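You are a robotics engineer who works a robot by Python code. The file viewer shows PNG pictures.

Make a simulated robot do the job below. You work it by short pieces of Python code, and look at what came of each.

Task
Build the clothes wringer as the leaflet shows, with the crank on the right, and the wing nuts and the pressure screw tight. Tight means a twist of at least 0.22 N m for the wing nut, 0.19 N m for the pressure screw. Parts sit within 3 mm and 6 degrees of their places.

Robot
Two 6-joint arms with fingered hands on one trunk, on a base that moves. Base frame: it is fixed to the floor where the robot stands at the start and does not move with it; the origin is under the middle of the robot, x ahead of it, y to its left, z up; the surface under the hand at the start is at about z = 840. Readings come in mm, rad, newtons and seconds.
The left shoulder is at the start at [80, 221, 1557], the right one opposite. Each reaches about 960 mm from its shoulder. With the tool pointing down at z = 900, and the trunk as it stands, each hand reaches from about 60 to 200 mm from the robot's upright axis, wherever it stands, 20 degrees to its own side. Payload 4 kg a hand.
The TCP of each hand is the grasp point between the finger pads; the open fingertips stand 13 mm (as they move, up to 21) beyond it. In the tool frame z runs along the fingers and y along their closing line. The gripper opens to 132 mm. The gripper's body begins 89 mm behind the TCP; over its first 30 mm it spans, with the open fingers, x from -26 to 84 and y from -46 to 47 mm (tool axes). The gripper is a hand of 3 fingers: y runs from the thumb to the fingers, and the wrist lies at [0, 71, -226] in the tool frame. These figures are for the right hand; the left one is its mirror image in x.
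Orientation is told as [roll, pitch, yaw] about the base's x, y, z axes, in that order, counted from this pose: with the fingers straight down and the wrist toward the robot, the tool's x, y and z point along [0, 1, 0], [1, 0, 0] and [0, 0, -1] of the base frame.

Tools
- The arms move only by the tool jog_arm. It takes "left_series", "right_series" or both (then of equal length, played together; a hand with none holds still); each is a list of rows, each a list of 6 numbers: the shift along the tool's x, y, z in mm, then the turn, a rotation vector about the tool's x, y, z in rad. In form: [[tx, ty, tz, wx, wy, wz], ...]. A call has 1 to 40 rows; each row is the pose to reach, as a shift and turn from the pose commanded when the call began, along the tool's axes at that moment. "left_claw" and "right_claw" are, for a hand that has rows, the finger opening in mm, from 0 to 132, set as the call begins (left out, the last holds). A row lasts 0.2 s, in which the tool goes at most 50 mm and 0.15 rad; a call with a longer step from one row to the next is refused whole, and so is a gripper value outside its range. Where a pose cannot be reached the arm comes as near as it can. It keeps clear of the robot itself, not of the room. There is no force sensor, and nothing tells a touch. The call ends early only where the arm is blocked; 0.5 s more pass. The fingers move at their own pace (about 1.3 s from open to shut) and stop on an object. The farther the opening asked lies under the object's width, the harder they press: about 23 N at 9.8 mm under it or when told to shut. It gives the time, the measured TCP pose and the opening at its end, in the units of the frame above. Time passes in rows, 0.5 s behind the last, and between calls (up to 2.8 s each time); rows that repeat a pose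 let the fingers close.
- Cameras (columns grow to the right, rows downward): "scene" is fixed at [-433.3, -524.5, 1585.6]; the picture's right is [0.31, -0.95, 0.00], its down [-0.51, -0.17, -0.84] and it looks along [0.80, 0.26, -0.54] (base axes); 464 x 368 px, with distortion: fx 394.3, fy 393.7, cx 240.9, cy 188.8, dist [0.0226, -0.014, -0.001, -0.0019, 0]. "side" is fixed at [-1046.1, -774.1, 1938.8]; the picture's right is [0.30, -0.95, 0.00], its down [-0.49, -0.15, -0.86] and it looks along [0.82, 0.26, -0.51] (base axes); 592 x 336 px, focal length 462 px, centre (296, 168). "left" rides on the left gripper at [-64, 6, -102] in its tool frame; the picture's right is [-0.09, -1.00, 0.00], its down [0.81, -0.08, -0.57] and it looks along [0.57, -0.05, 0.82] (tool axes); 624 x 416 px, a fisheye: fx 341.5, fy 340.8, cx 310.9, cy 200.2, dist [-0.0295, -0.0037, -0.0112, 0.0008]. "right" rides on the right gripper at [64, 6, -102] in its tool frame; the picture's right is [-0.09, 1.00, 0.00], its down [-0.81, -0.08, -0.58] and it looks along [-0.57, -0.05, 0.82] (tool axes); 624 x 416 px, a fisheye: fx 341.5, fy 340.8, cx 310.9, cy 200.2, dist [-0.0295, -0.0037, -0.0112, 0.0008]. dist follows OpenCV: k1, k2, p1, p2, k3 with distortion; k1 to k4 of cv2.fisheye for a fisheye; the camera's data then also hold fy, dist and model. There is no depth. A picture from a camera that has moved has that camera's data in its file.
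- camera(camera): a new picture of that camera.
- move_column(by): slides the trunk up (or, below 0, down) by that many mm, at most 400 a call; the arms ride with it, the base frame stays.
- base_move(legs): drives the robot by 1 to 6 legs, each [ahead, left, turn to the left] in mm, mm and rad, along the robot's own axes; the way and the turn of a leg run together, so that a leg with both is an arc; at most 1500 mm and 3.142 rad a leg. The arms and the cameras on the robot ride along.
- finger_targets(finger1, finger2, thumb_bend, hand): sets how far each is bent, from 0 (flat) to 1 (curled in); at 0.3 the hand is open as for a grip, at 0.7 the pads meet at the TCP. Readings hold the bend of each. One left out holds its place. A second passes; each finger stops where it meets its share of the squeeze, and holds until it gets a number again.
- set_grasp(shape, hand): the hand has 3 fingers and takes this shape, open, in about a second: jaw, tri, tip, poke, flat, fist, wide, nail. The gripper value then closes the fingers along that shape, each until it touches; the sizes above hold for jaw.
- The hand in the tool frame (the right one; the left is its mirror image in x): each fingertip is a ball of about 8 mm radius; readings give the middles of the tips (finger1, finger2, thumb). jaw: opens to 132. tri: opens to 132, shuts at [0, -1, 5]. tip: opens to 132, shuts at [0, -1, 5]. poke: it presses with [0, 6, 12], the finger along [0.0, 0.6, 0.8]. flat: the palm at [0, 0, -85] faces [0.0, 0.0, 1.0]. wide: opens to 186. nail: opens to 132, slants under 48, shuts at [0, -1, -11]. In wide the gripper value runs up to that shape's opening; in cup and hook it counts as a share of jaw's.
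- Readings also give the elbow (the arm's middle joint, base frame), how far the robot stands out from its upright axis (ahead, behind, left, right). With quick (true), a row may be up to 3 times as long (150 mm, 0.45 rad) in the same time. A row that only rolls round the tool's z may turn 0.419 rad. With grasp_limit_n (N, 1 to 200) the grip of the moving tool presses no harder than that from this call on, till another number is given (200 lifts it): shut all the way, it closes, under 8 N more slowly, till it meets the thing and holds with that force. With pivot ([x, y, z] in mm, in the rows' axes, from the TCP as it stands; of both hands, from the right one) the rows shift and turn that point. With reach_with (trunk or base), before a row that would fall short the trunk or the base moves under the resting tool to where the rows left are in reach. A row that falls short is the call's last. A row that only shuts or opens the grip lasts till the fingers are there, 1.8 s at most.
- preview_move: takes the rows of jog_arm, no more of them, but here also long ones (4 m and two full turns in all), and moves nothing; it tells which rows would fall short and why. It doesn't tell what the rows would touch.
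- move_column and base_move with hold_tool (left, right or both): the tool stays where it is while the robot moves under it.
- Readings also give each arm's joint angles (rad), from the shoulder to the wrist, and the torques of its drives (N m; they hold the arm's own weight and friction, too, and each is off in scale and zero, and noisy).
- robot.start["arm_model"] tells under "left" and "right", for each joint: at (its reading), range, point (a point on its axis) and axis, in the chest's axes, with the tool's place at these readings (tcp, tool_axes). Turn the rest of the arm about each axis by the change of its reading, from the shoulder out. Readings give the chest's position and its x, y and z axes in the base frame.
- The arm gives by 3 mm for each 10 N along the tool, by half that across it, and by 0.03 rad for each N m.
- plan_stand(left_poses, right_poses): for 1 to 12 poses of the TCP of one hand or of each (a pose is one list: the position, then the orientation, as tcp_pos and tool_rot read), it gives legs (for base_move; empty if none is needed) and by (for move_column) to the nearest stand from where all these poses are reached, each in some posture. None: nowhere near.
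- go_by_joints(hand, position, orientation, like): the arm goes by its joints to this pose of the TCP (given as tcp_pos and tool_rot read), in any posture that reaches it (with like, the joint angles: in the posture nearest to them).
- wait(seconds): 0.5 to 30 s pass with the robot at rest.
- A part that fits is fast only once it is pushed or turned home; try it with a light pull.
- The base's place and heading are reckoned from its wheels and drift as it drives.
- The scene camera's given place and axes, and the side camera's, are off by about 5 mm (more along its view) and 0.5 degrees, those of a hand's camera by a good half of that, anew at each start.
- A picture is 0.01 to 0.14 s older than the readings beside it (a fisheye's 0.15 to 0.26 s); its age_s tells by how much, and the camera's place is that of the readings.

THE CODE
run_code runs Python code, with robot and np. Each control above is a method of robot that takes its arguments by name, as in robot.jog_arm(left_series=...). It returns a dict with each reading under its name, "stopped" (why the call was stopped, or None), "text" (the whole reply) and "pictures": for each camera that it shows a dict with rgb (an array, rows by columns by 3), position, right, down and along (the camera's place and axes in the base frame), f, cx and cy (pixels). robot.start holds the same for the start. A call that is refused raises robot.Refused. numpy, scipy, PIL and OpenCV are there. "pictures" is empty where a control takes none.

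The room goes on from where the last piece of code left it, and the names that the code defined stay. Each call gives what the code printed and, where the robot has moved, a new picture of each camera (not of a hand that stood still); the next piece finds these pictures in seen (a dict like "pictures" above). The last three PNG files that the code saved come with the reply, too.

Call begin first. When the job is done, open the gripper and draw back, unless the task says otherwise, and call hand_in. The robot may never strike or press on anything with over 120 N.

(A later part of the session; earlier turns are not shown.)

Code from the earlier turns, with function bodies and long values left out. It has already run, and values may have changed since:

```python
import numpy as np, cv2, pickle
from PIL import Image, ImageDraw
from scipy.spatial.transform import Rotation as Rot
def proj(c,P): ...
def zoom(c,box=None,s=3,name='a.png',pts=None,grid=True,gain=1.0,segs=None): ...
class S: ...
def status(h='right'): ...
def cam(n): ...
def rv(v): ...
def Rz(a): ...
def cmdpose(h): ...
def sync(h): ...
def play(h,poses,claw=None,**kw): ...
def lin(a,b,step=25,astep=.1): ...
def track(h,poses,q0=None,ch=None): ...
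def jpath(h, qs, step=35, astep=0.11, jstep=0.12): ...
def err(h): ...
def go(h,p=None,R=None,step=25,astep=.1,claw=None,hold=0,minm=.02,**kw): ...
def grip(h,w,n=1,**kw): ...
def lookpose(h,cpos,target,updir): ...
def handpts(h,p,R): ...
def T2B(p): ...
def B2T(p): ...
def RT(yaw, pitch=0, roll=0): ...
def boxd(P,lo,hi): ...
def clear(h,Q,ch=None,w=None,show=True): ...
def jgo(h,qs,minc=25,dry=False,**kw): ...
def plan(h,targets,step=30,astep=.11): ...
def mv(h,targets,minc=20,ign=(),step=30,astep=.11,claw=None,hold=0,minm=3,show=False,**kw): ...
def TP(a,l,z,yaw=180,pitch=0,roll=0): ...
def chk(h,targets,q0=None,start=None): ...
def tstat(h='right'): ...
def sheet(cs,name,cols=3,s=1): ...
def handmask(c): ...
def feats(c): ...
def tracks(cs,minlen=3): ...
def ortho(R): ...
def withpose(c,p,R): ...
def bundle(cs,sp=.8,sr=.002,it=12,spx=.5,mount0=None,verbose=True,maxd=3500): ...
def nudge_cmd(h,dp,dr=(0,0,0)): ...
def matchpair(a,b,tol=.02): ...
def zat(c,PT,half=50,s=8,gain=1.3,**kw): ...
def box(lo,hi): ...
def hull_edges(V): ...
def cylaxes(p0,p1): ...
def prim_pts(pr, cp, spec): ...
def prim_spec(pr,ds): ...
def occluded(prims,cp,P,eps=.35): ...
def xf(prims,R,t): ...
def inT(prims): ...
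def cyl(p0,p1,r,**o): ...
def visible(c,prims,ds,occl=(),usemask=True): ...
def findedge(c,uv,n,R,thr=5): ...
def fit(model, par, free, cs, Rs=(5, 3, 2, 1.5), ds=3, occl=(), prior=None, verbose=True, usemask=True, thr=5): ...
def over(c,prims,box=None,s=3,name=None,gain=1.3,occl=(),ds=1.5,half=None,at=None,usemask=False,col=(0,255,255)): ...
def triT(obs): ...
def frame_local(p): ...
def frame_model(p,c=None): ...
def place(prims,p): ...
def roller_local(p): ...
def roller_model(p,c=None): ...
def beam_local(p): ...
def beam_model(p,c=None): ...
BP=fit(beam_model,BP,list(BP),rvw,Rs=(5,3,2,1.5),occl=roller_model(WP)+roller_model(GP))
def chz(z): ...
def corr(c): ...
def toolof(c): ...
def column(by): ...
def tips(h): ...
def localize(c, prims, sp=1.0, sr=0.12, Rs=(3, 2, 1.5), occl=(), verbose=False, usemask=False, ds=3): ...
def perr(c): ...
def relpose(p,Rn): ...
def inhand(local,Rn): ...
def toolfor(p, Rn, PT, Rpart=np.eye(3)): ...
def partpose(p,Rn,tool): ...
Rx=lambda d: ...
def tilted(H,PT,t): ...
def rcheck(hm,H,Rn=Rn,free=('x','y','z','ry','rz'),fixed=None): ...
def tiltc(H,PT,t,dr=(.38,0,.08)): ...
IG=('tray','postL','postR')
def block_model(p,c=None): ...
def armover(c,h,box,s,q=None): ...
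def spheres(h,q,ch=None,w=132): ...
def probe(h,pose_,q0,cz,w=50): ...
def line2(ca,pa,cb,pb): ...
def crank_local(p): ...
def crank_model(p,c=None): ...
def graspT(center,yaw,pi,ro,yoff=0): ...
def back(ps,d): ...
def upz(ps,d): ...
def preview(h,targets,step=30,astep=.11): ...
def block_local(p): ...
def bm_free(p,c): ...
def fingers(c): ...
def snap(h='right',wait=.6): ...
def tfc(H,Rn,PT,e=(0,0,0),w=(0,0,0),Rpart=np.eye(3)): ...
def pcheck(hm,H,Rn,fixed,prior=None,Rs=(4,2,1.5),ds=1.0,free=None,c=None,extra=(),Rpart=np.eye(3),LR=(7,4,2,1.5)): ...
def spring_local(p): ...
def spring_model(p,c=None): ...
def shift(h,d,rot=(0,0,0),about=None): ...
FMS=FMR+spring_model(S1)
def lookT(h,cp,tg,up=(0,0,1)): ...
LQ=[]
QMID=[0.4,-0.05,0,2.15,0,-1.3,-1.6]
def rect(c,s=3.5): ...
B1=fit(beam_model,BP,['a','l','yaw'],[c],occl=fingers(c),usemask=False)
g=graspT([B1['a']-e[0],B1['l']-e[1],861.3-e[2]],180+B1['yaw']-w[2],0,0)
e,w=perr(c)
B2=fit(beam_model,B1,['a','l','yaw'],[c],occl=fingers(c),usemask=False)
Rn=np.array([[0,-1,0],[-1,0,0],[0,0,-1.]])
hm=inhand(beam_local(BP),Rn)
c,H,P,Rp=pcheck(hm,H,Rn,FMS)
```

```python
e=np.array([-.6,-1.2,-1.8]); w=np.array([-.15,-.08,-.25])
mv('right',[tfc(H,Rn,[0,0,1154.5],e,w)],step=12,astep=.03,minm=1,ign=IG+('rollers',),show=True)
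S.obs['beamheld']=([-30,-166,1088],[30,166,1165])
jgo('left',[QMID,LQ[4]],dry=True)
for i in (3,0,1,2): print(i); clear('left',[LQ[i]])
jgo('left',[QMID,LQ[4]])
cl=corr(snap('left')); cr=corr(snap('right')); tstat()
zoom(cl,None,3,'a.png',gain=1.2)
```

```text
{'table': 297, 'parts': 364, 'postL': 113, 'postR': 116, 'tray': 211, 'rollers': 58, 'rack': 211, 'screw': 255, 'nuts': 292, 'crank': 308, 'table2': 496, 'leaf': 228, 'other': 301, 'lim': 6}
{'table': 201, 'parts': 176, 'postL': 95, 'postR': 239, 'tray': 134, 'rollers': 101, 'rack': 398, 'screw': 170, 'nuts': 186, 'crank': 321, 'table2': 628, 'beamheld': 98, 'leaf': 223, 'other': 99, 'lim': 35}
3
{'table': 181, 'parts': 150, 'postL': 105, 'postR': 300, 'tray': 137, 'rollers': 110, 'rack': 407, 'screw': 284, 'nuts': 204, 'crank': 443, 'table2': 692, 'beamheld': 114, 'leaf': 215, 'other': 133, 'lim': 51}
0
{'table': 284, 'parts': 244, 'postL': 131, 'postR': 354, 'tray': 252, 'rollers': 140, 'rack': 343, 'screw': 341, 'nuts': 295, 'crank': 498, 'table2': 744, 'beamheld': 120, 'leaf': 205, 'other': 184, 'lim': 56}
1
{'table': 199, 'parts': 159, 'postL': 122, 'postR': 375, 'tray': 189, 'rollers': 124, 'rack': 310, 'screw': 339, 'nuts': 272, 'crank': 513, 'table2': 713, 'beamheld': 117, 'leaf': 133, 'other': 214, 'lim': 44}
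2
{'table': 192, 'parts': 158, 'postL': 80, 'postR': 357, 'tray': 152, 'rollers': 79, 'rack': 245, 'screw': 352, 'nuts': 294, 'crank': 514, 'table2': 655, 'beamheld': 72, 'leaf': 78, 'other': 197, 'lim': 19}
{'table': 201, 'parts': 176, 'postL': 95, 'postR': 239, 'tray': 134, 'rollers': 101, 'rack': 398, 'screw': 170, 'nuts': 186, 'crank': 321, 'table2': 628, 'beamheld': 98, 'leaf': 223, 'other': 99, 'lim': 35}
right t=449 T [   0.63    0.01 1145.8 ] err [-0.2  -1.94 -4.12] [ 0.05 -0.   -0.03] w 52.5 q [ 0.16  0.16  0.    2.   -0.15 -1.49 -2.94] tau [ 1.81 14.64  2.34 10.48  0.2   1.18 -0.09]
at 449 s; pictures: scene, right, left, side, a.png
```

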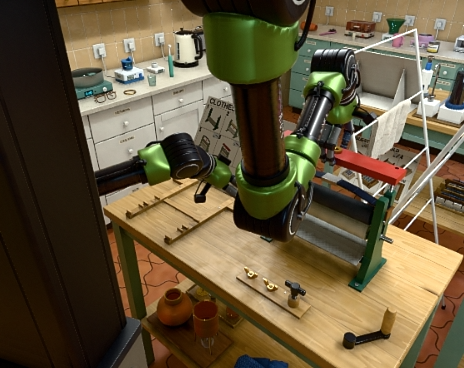

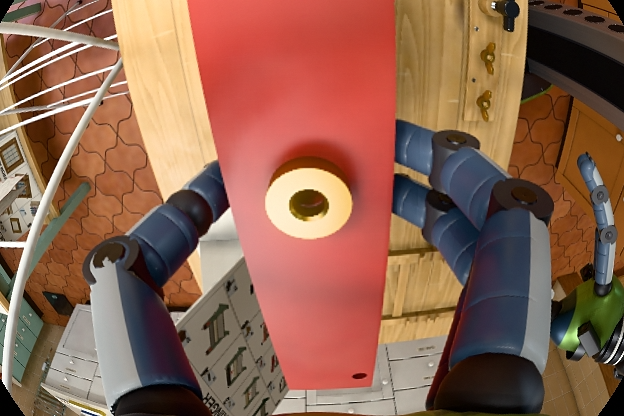

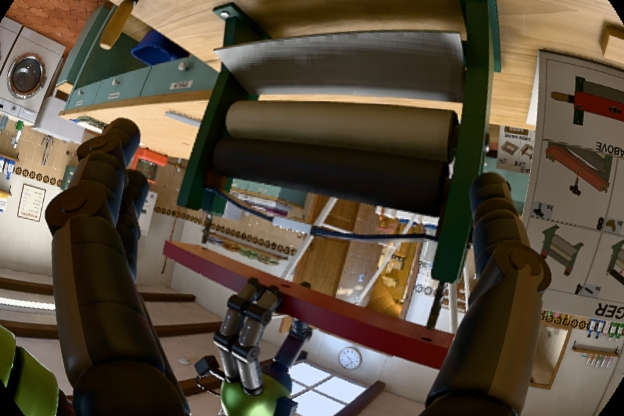

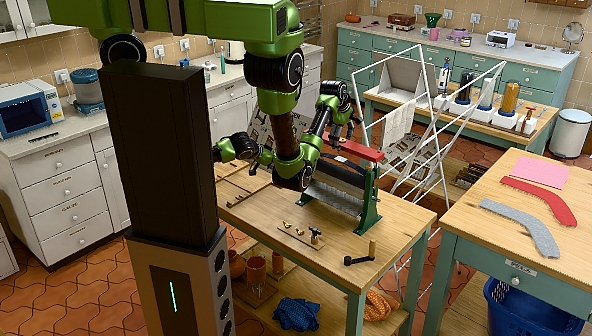

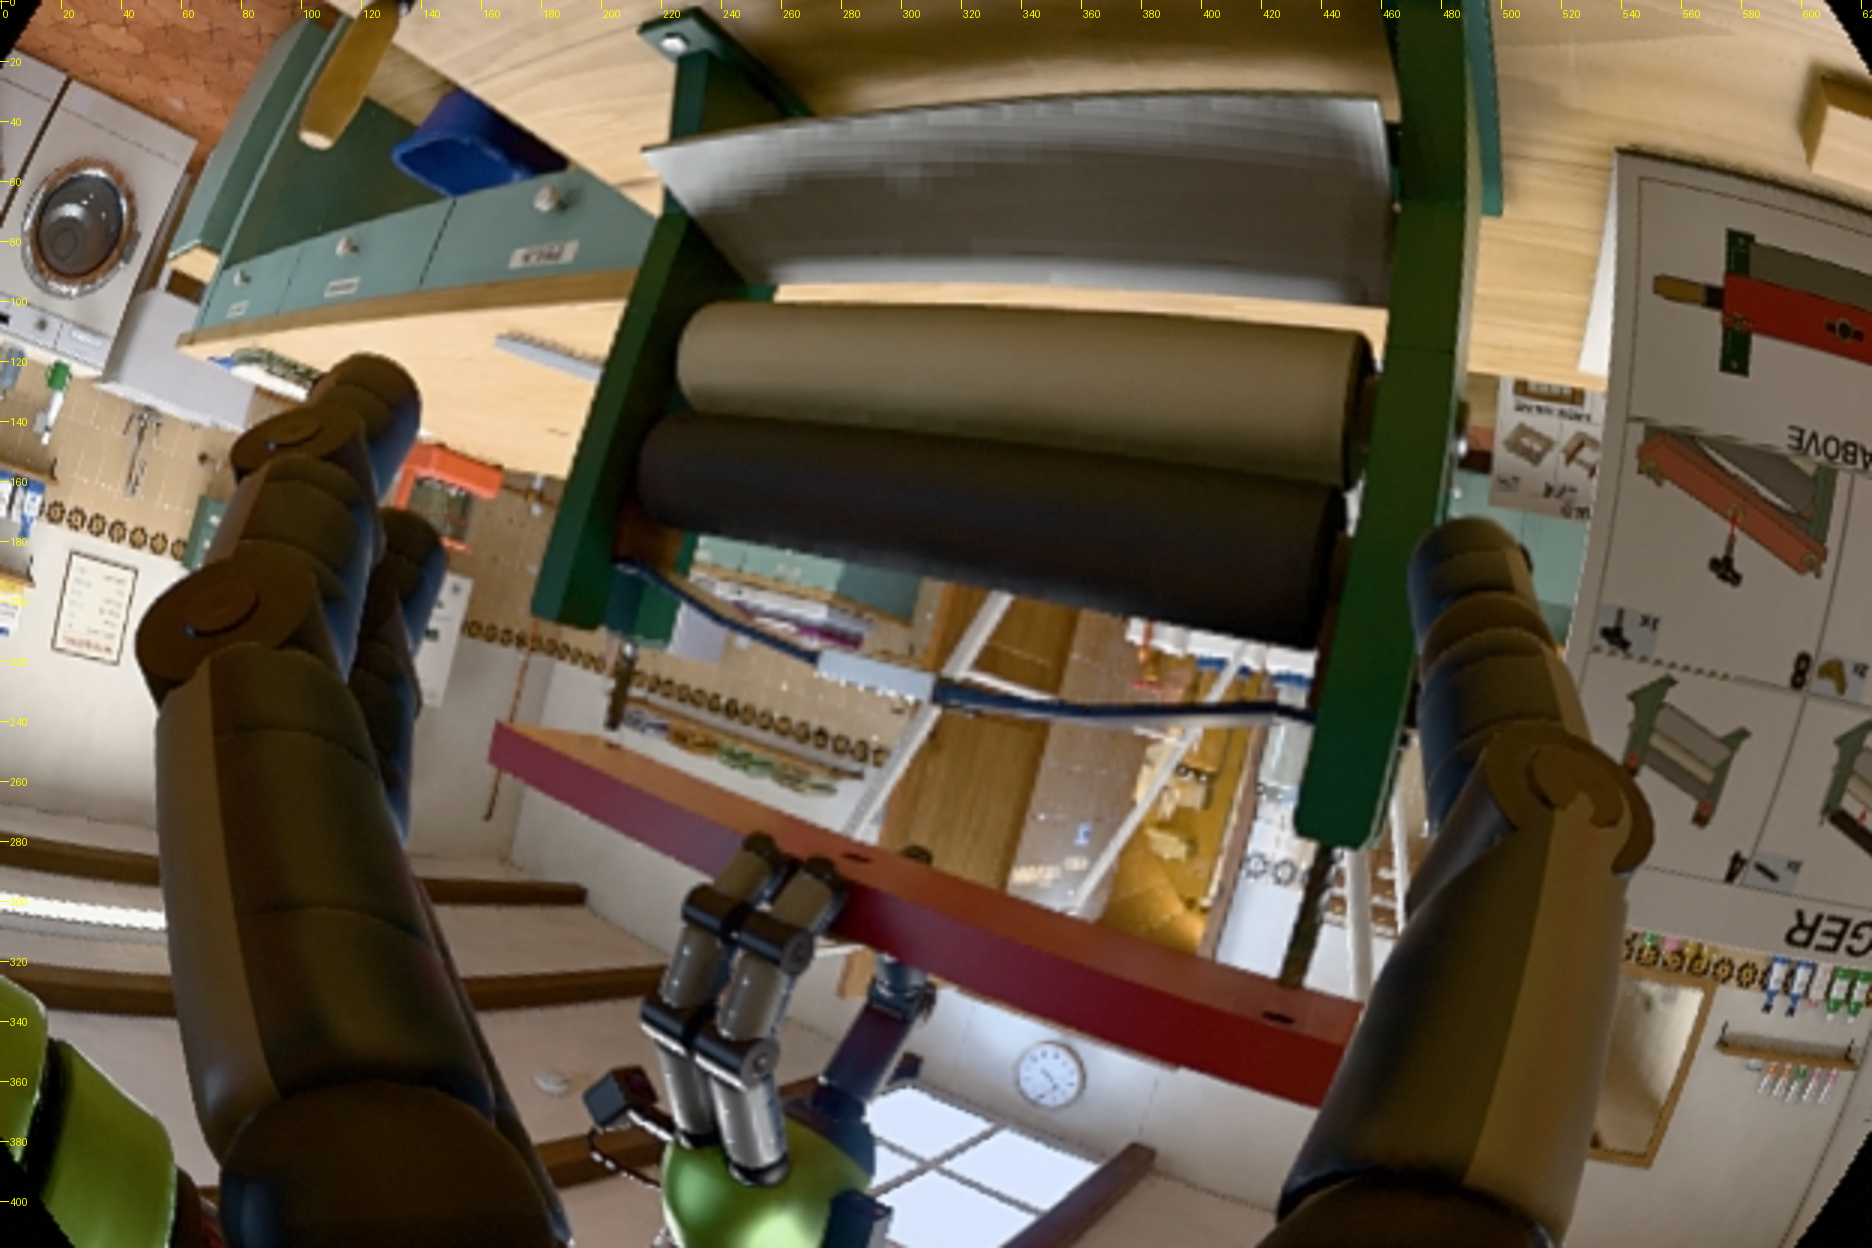

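```python
def beam2_local(p=BP):
    pr=beam_local(p); t=p['t']
    for s in (1,-1): pr.append(cyl([-s*p['ha'],s*p['hL'],-t],[-s*p['ha'],s*p['hL'],-t+1],p['hr'],rims=(0,),sil=False,hollow=True))
    pr.append(cyl([0,0,-t],[0,0,-t+1],6.1,rims=(0,),sil=False,hollow=True))
    return pr
def freem(local):
    def model(p,c=None): return inT(xf(local,rv(np.radians([p['rx'],p['ry'],p['rz']])),np.array([p['a'],p['l'],p['z']])))
    return model
bfree=freem(beam2_local())
def lsnap(fixed,occl=(),verbose=True):
    c=corr(snap('left')); return lloc(c,fixed,occl,verbose)
def lloc(c,fixed,occl=(),verbose=True):
    return localize(c,fixed,sp=2.5,sr=.3,Rs=(5,3,2,1.5),verbose=verbose,ds=2,occl=fingers(c)+list(occl))
Q0=dict(a=0,l=0,z=1152.5,rx=0,ry=0,rz=0)
V=[lloc(cl,FMS,bfree(Q0))]
for i in (1,2):
    jgo('left',[LQ[3],LQ[1]] if i==1 else [LQ[i]]); V.append(lsnap(FMS,bfree(Q0)))
for v in V: fit(bfree,Q0,list(Q0),[v],ds=1.5,occl=fingers(v)+FMS,usemask=False,prior=dict(a=1,l=1,z=1,rx=.3,ry=.3,rz=.3))
Q=fit(bfree,Q0,list(Q0),V,ds=1.5,occl=FMS,usemask=True)
H=fit(hm,H,list(H),[cr],Rs=(4,2,1.5),ds=1.5,occl=fingers(cr),usemask=False); P,Rp=partpose(H,Rn,toolof(cr)); print(P,np.degrees(Rot.from_matrix(Rp).as_rotvec()))
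for v,n in zip(V[1:],'ab'): over(v,bfree(Q)+FMS,s=3,name=n+'.png',occl=fingers(v))
```

```text
n 1250 med 0.47 x=0.27(0.24) y=0.03(0.17) z=-0.41(0.25) rx=-0.08(0.02) ry=-0.03(0.05) rz=-0.09(0.04)
{'table': 150, 'parts': 130, 'postL': 88, 'postR': 241, 'tray': 108, 'rollers': 90, 'rack': 308, 'screw': 169, 'nuts': 171, 'crank': 326, 'table2': 626, 'beamheld': 93, 'leaf': 133, 'other': 113, 'lim': 44}
n 1265 med 0.42 x=0.14(0.16) y=-0.84(0.16) z=-0.36(0.13) rx=0.07(0.02) ry=-0.04(0.03) rz=0.06(0.02)
{'table': 186, 'parts': 147, 'postL': 78, 'postR': 356, 'tray': 151, 'rollers': 79, 'rack': 243, 'screw': 337, 'nuts': 271, 'crank': 509, 'table2': 654, 'beamheld': 70, 'leaf': 76, 'other': 197, 'lim': 19}
n 878 med 0.42 x=-0.17(0.10) y=0.16(0.16) z=-0.34(0.12) rx=-0.06(0.03) ry=-0.01(0.03) rz=0.11(0.02)
n 341 med 0.2 a=3.19(0.33) l=-0.77(0.06) z=1150.96(0.08) rx=0.18(0.03) ry=0.77(0.11) rz=0.31(0.11)
n 324 med 0.2 a=3.24(0.20) l=-1.55(0.43) z=1151.77(0.09) rx=0.18(0.03) ry=0.97(0.11) rz=0.44(0.05)
n 285 med 0.22 a=2.44(0.10) l=-1.35(0.38) z=1152.52(0.10) rx=0.12(0.03) ry=0.61(0.13) rz=0.27(0.04)
n 849 med 0.38 a=2.54(0.08) l=-0.34(0.16) z=1151.29(0.05) rx=0.23(0.02) ry=1.40(0.08) rz=0.43(0.03)
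n 196 med 0.21 x=0.86(0.08) y=-0.87(0.03) z=-6.42(0.10) rx=-0.63(0.13) ry=-0.29(0.03) rz=0.20(0.03)
[   1.01    0.19 1151.83] [0.21 1.12 0.23]
at 457 s; pictures: scene, left, side, a.png, b.png
```

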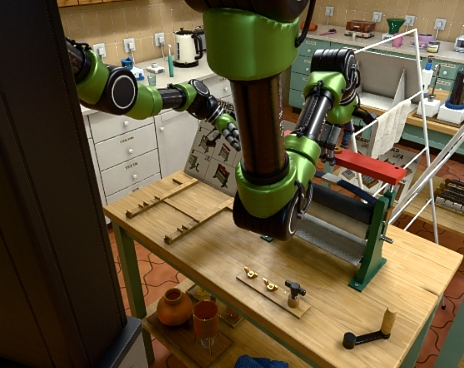

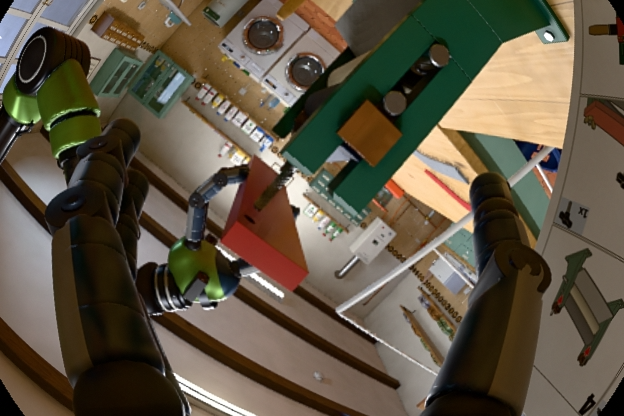

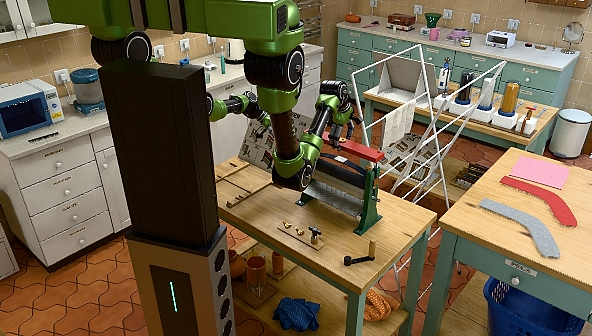

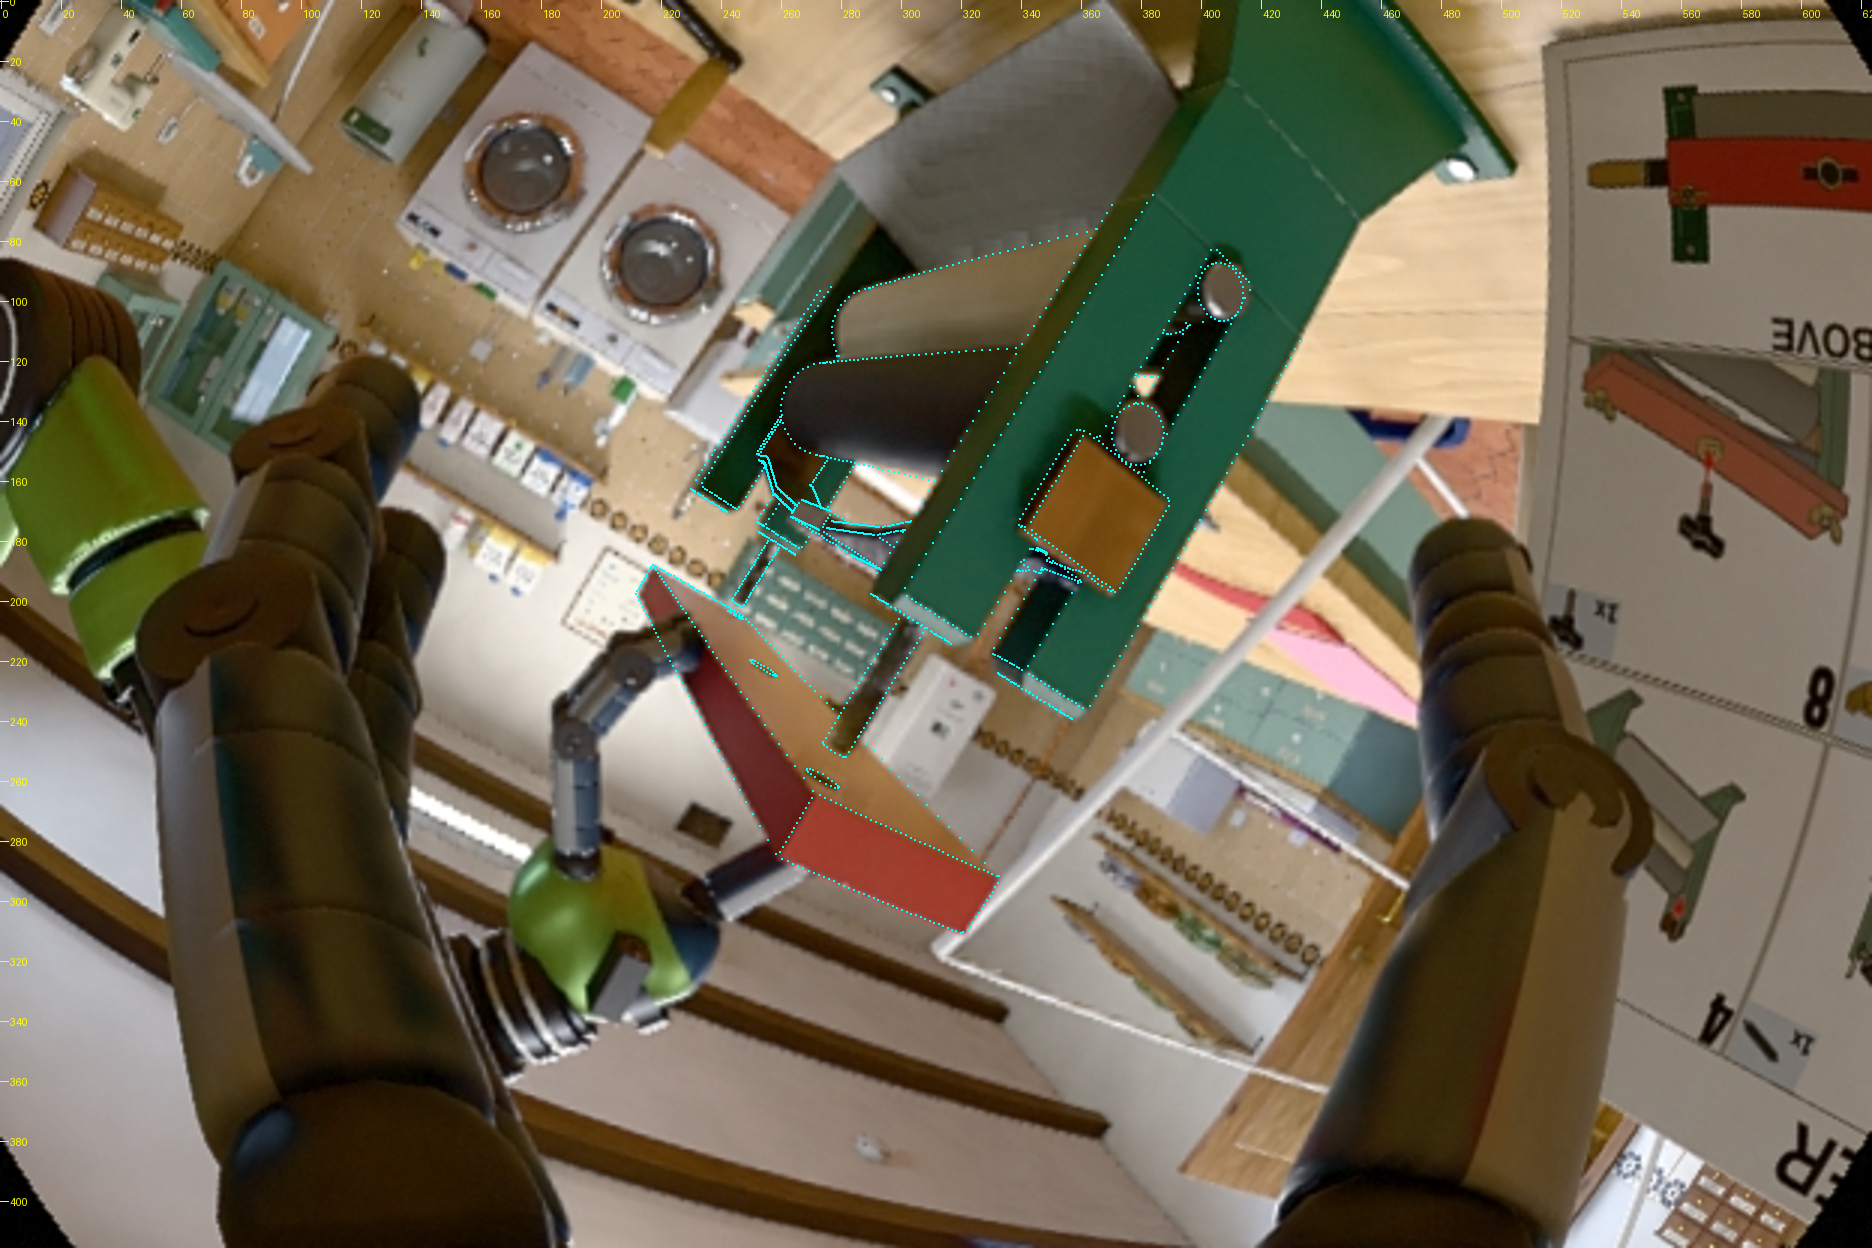

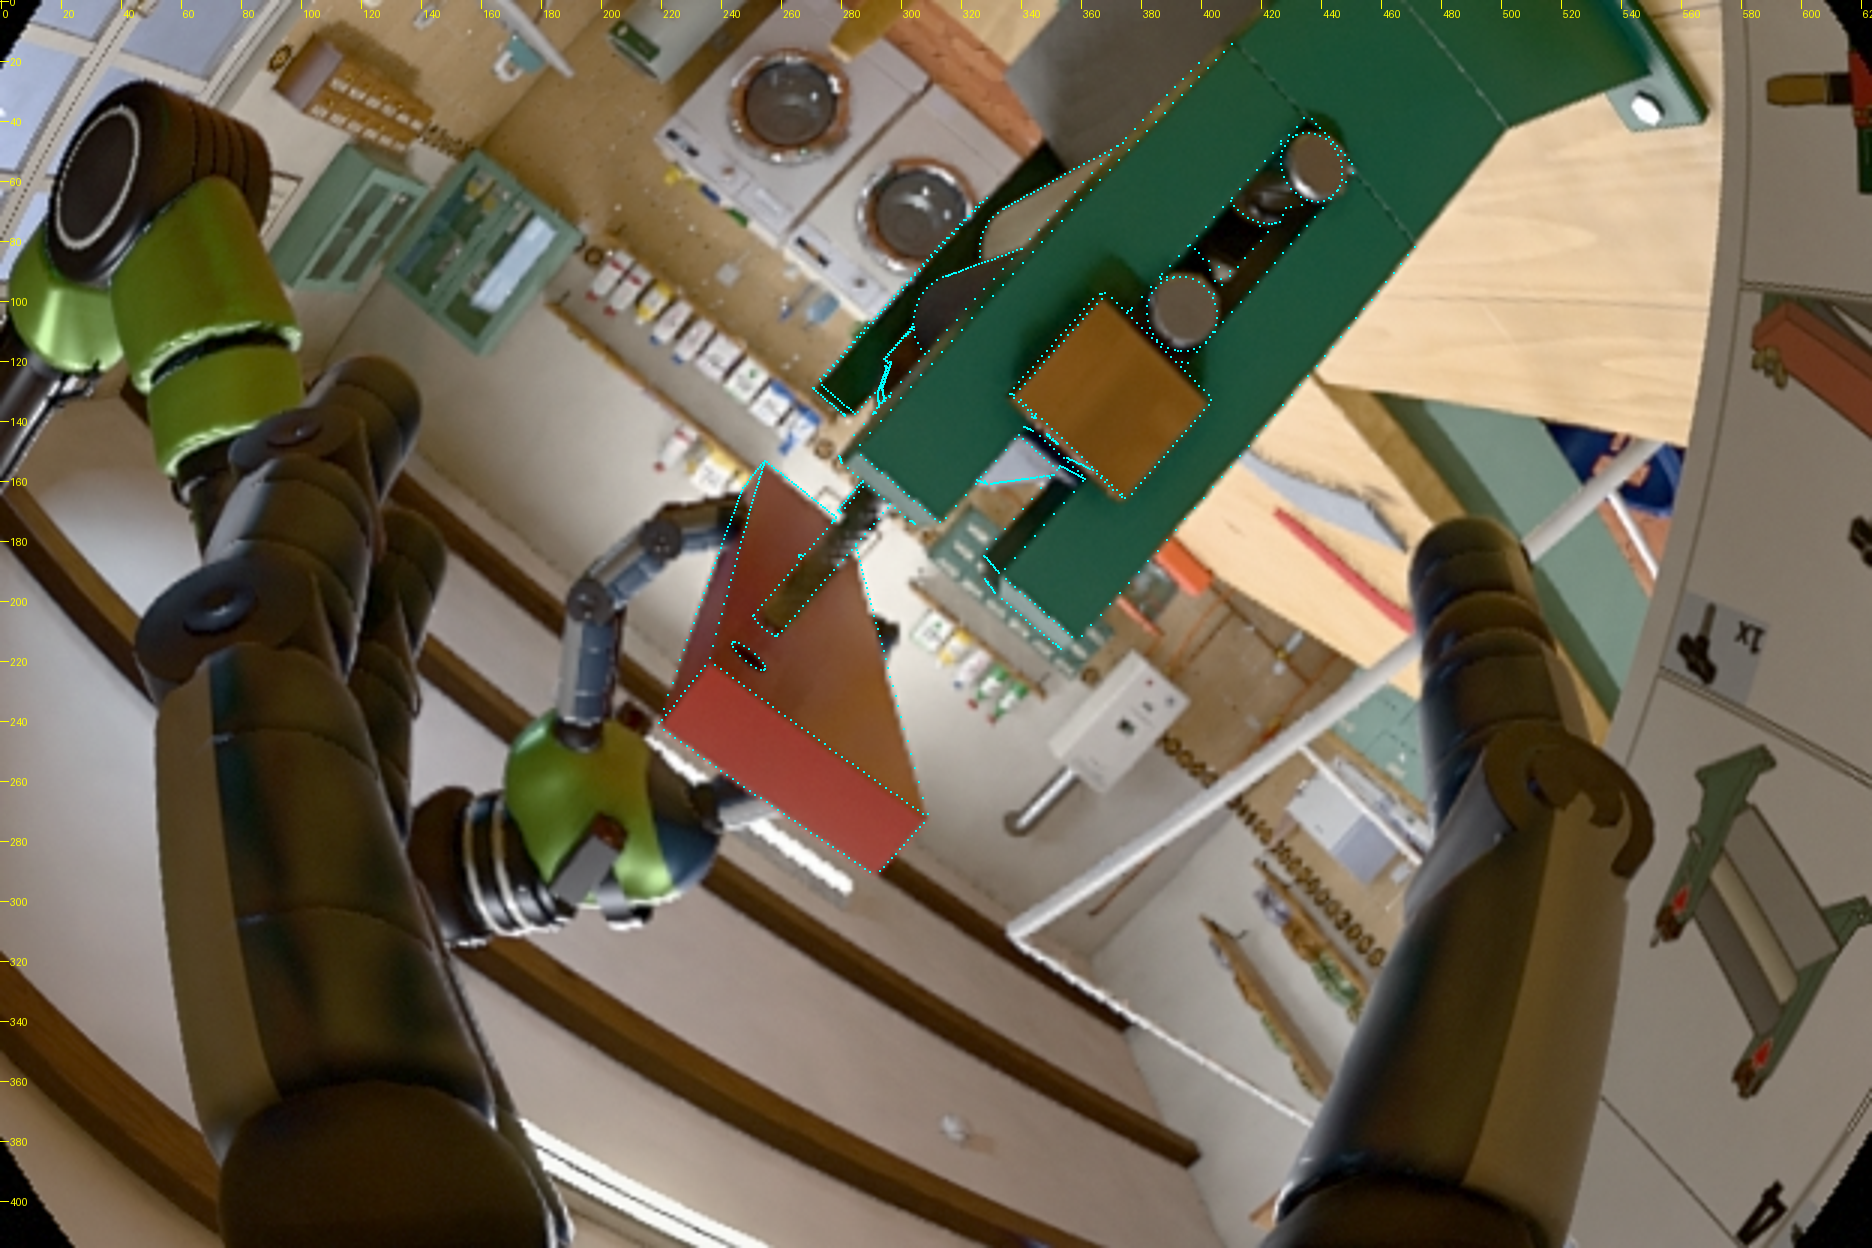

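```python
mv('right',[shift('right',[-2.2,.4,-3.5],rot=(-.2,-1.0,-.33),about=[2.4,-.4,1151.6])],minm=1,ign=IG+('rollers','beamheld'),step=2)
Q0=dict(a=0,l=0,z=1148,rx=0,ry=0,rz=0)
V=[lsnap(FMS,bfree(Q0))]
jgo('left',[LQ[1]]); V.append(lsnap(FMS,bfree(Q0)))
jgo('left',[LQ[3],LQ[4]]); V.append(lsnap(FMS,bfree(Q0)))
cr=corr(snap('right')); tstat()
for v in V: fit(bfree,Q0,list(Q0),[v],ds=1.5,occl=fingers(v)+FMS,usemask=False,prior=dict(a=1,l=1,z=1,rx=.3,ry=.3,rz=.3))
Q=fit(bfree,Q0,list(Q0),V,ds=1.5,occl=FMS,usemask=True)
H=fit(hm,H,list(H),[cr],Rs=(4,2,1.5),ds=1.5,occl=fingers(cr),usemask=False); P,Rp=partpose(H,Rn,toolof(cr)); print(P,np.degrees(Rot.from_matrix(Rp).as_rotvec()))
def panel(items,name,half=22,s=10,gain=1.6,cols=3):
    ims=[]
    for c,pt in items:
        u,v=np.round(proj(c,T2B(pt))[0]).astype(int); im=zoom(c,(u-half,v-half,u+half,v+half),s,None,gain=gain,grid=False)
        if 'hand' in c and c['hand']=='left': im=im.rotate(180)
        ims.append(im)
    w_,h_=ims[0].size; rows=(len(ims)+cols-1)//cols; out=Image.new('RGB',(w_*cols,h_*rows))
    for i,im in enumerate(ims): out.paste(im,((i%cols)*w_,(i//cols)*h_))
    out.save(name)
SL=[-20.6,144.9,1126.4]; SR=[20.6,-144.9,1126.4]
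panel([(v,SL) for v in V]+[(v,SR) for v in V],'a.png',s=12)
```

```text
n 889 med 0.4 x=-0.09(0.10) y=0.38(0.16) z=-0.48(0.12) rx=-0.08(0.03) ry=-0.00(0.03) rz=0.12(0.02)
{'table': 188, 'parts': 149, 'postL': 85, 'postR': 360, 'tray': 156, 'rollers': 88, 'rack': 254, 'screw': 341, 'nuts': 275, 'crank': 513, 'table2': 664, 'beamheld': 78, 'leaf': 83, 'other': 199, 'lim': 24}
n 1253 med 0.39 x=-1.10(0.17) y=-0.58(0.17) z=0.18(0.13) rx=0.08(0.02) ry=-0.02(0.03) rz=0.17(0.02)
{'table': 156, 'parts': 134, 'postL': 91, 'postR': 238, 'tray': 112, 'rollers': 93, 'rack': 322, 'screw': 174, 'nuts': 176, 'crank': 322, 'table2': 627, 'beamheld': 94, 'leaf': 148, 'other': 97, 'lim': 51}
n 1258 med 0.41 x=-0.37(0.25) y=-0.37(0.18) z=-1.41(0.24) rx=-0.19(0.02) ry=0.01(0.05) rz=-0.09(0.04)
right t=467 T [  -0.66    1.74 1142.4 ] err [ 0.67 -0.61 -3.99] [ 0.14  0.14 -0.04] w 52.5 q [ 0.15  0.14  0.    2.   -0.17 -1.46 -2.93] tau [ 1.98 13.92  2.28 10.36  0.16  1.22 -0.08]
n 292 med 0.2 a=0.17(0.11) l=-0.43(0.35) z=1149.19(0.09) rx=-0.09(0.03) ry=0.03(0.11) rz=-0.07(0.04)
n 333 med 0.21 a=0.73(0.21) l=-1.13(0.45) z=1148.80(0.08) rx=0.03(0.02) ry=0.16(0.10) rz=0.03(0.05)
n 349 med 0.2 a=2.73(0.34) l=-1.37(0.06) z=1147.80(0.08) rx=-0.02(0.03) ry=-0.01(0.11) rz=-0.22(0.12)
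n 864 med 0.36 a=0.24(0.08) l=0.11(0.16) z=1148.25(0.04) rx=0.16(0.02) ry=0.08(0.08) rz=0.08(0.03)
n 196 med 0.2 x=0.81(0.08) y=-0.80(0.03) z=-6.33(0.10) rx=-0.52(0.13) ry=-0.34(0.03) rz=0.20(0.03)
[  -1.09    0.84 1148.84] [ 0.09  0.13 -0.14]
at 467 s; pictures: scene, right, left, side, a.png
```

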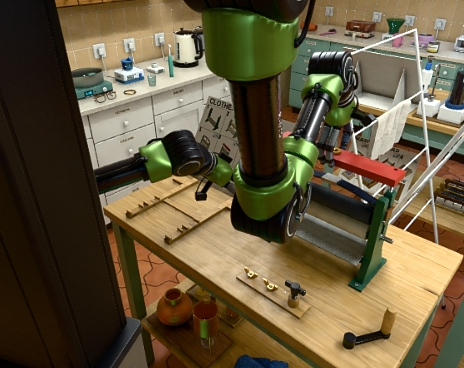

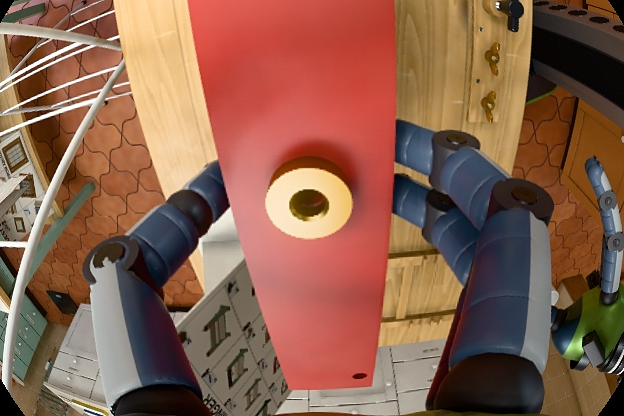

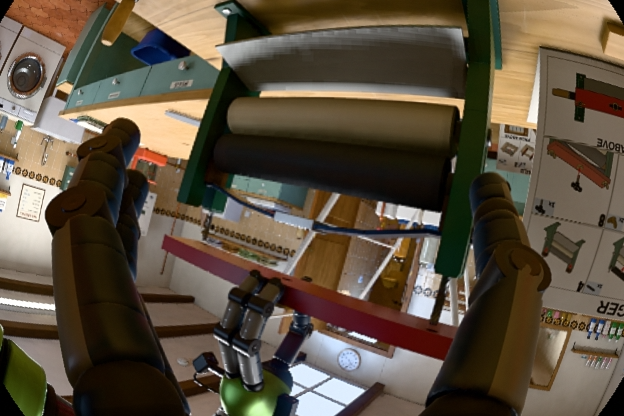

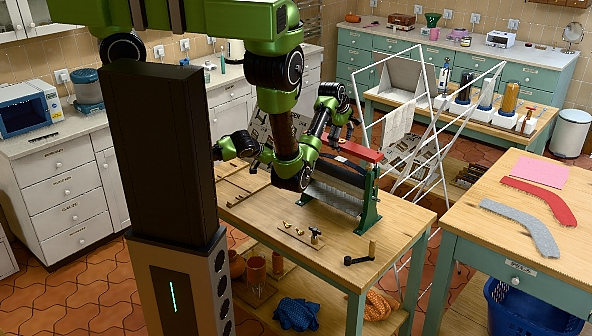

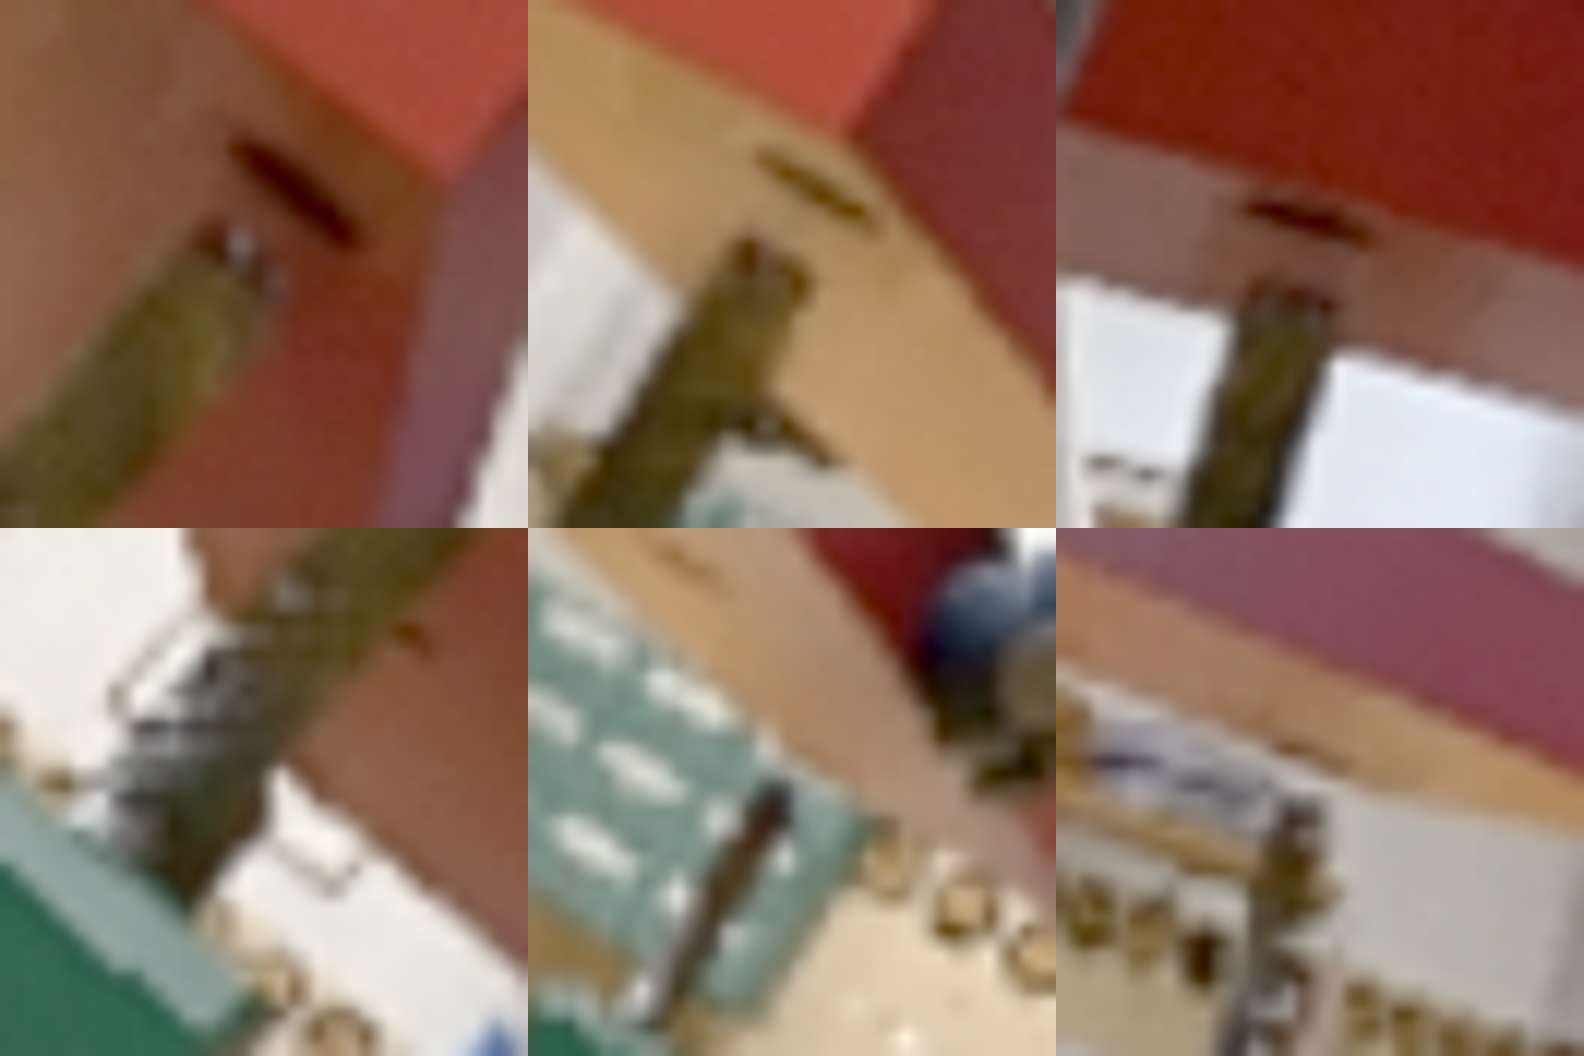

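```python
IGB=IG+('rollers','beamheld')
mv('right',[shift('right',[-.2,.2,-9])],minm=1,ign=IGB,step=1.5)
Q0=dict(a=0,l=0,z=1139.5,rx=0,ry=0,rz=0)
v=lsnap(FMS,bfree(Q0)); cr=corr(snap('right')); tstat()
Q=fit(bfree,Q0,list(Q0),[v],ds=1.5,occl=fingers(v)+FMS,usemask=False,prior=dict(a=.3,l=1,z=1,rx=.3,ry=.3,rz=.1))
H=fit(hm,H,list(H),[cr],Rs=(4,2,1.5),ds=1.5,occl=fingers(cr),usemask=False); P,Rp=partpose(H,Rn,toolof(cr)); print(P,np.degrees(Rot.from_matrix(Rp).as_rotvec()))
panel([(v,SL),(v,SR)],'a.png',s=12,half=30,cols=2)
```

```text
n 1252 med 0.47 x=-0.52(0.25) y=-0.53(0.18) z=-1.11(0.25) rx=-0.16(0.02) ry=-0.02(0.05) rz=-0.06(0.04)
right t=470 T [  -2.63    1.76 1133.1 ] err [-1.1  -0.79 -4.29] [ 0.14  0.14 -0.04] w 52.5 q [ 0.15  0.13  0.    1.99 -0.17 -1.43 -2.92] tau [ 0.91 13.34  2.43 10.41  0.75  0.82  0.1 ]
n 338 med 0.25 a=0.59(0.22) l=-1.06(0.07) z=1138.97(0.06) rx=-0.00(0.03) ry=-0.15(0.10) rz=0.09(0.08)
n 196 med 0.2 x=0.90(0.08) y=-0.82(0.03) z=-6.26(0.10) rx=-0.47(0.13) ry=-0.39(0.03) rz=0.17(0.03)
[  -1.22    0.8  1139.51] [ 0.08  0.06 -0.08]
at 471 s; pictures: scene, right, side, a.png
```

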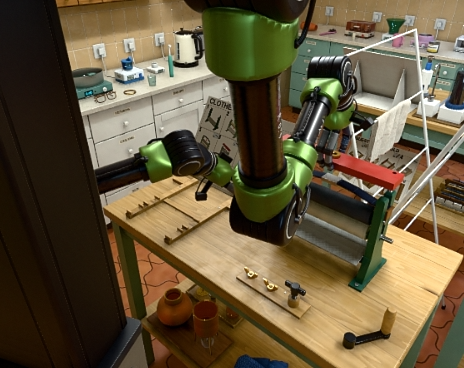

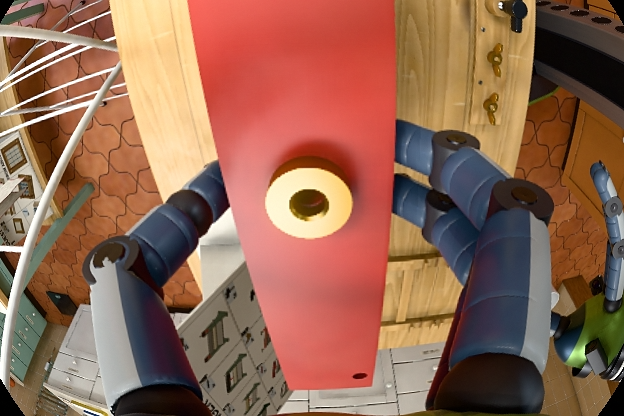

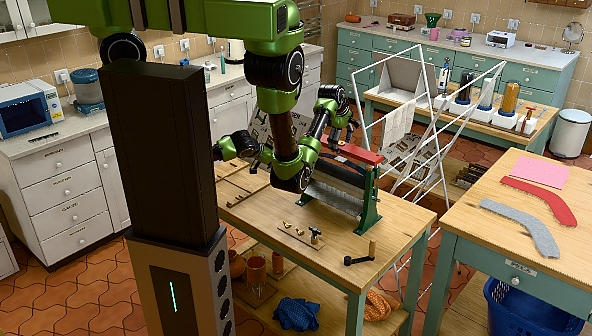

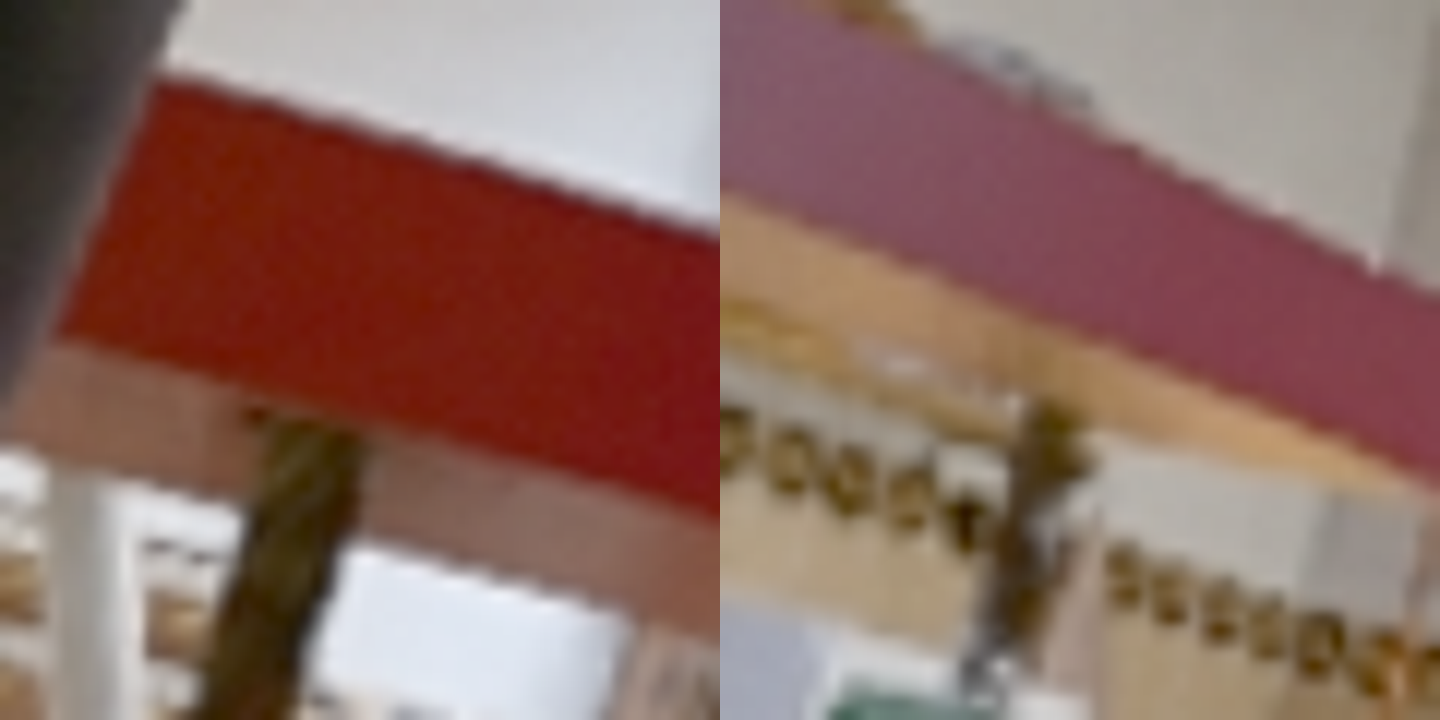

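```python
def bcheck(z):
    global H
    Q0=dict(a=0,l=0,z=z,rx=0,ry=0,rz=0)
    v=lsnap(FMS,bfree(Q0)); cr=corr(snap('right')); tstat()
    Q=fit(bfree,Q0,list(Q0),[v],ds=1.5,occl=fingers(v)+FMS,usemask=False,prior=dict(a=.3,l=1,z=1,rx=.3,ry=.3,rz=.1))
    H=fit(hm,H,list(H),[cr],Rs=(4,2,1.5),ds=1.5,occl=fingers(cr),usemask=False); P,Rp=partpose(H,Rn,toolof(cr)); print(P,np.degrees(Rot.from_matrix(Rp).as_rotvec()))
    return v,Q
mv('right',[shift('right',[0,.4,-16])],minm=1,ign=IGB,step=3); v,Q=bcheck(1123.3)
if abs(Q['z']-1123.2)<1.3 and abs(Q['rx'])<.4:
    mv('right',[shift('right',[0,0,-13])],minm=1,ign=IGB,step=3); mv('right',[shift('right',[0,0,-4.2])],minm=1,ign=IGB,step=1); v,Q=bcheck(1106.4)
zoom(v,None,3,None,gain=1.4,grid=False).rotate(180).save('a.png')
```

```text
n 1203 med 0.48 x=-0.18(0.24) y=-0.41(0.18) z=-0.82(0.25) rx=-0.08(0.02) ry=-0.03(0.05) rz=-0.12(0.04)
right t=473 T [  -2.46    0.85 1116.4 ] err [-0.93 -2.1  -4.99] [ 0.14  0.14 -0.04] w 52.5 q [ 0.15  0.11  0.    1.96 -0.17 -1.39 -2.91] tau [ 0.49 11.91  2.16  9.87  0.87  0.31  0.14]
n 342 med 0.26 a=0.28(0.21) l=-0.10(0.06) z=1122.99(0.05) rx=0.02(0.02) ry=-0.30(0.11) rz=-0.01(0.07)
n 196 med 0.23 x=0.99(0.08) y=-0.81(0.03) z=-6.26(0.10) rx=-0.38(0.14) ry=-0.30(0.04) rz=0.15(0.03)
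[  -0.81   -0.19 1124.67] [-0.05 -0.03 -0.12]
n 1140 med 0.41 x=-0.54(0.25) y=-0.47(0.18) z=-0.89(0.25) rx=-0.12(0.02) ry=0.05(0.05) rz=-0.07(0.04)
right t=477 T [  -1.72    1.17 1100.9 ] err [-0.19 -1.78 -3.29] [ 0.14 -0.03 -0.1 ] w 52.7 q [ 0.15  0.1   0.    1.93 -0.18 -1.34 -2.9 ] tau [ 0.78 12.79  2.54 10.75  0.75  1.    0.12]
n 283 med 0.28 a=0.26(0.21) l=0.33(0.07) z=1105.77(0.06) rx=0.11(0.03) ry=-0.75(0.12) rz=-0.06(0.08)
n 195 med 0.21 x=1.00(0.08) y=-0.65(0.02) z=-6.08(0.10) rx=-0.32(0.13) ry=-0.21(0.03) rz=0.13(0.03)
[  -1.94    0.63 1105.03] [-0.1  -0.06 -0.16]
at 477 s; pictures: scene, right, side, a.png
```

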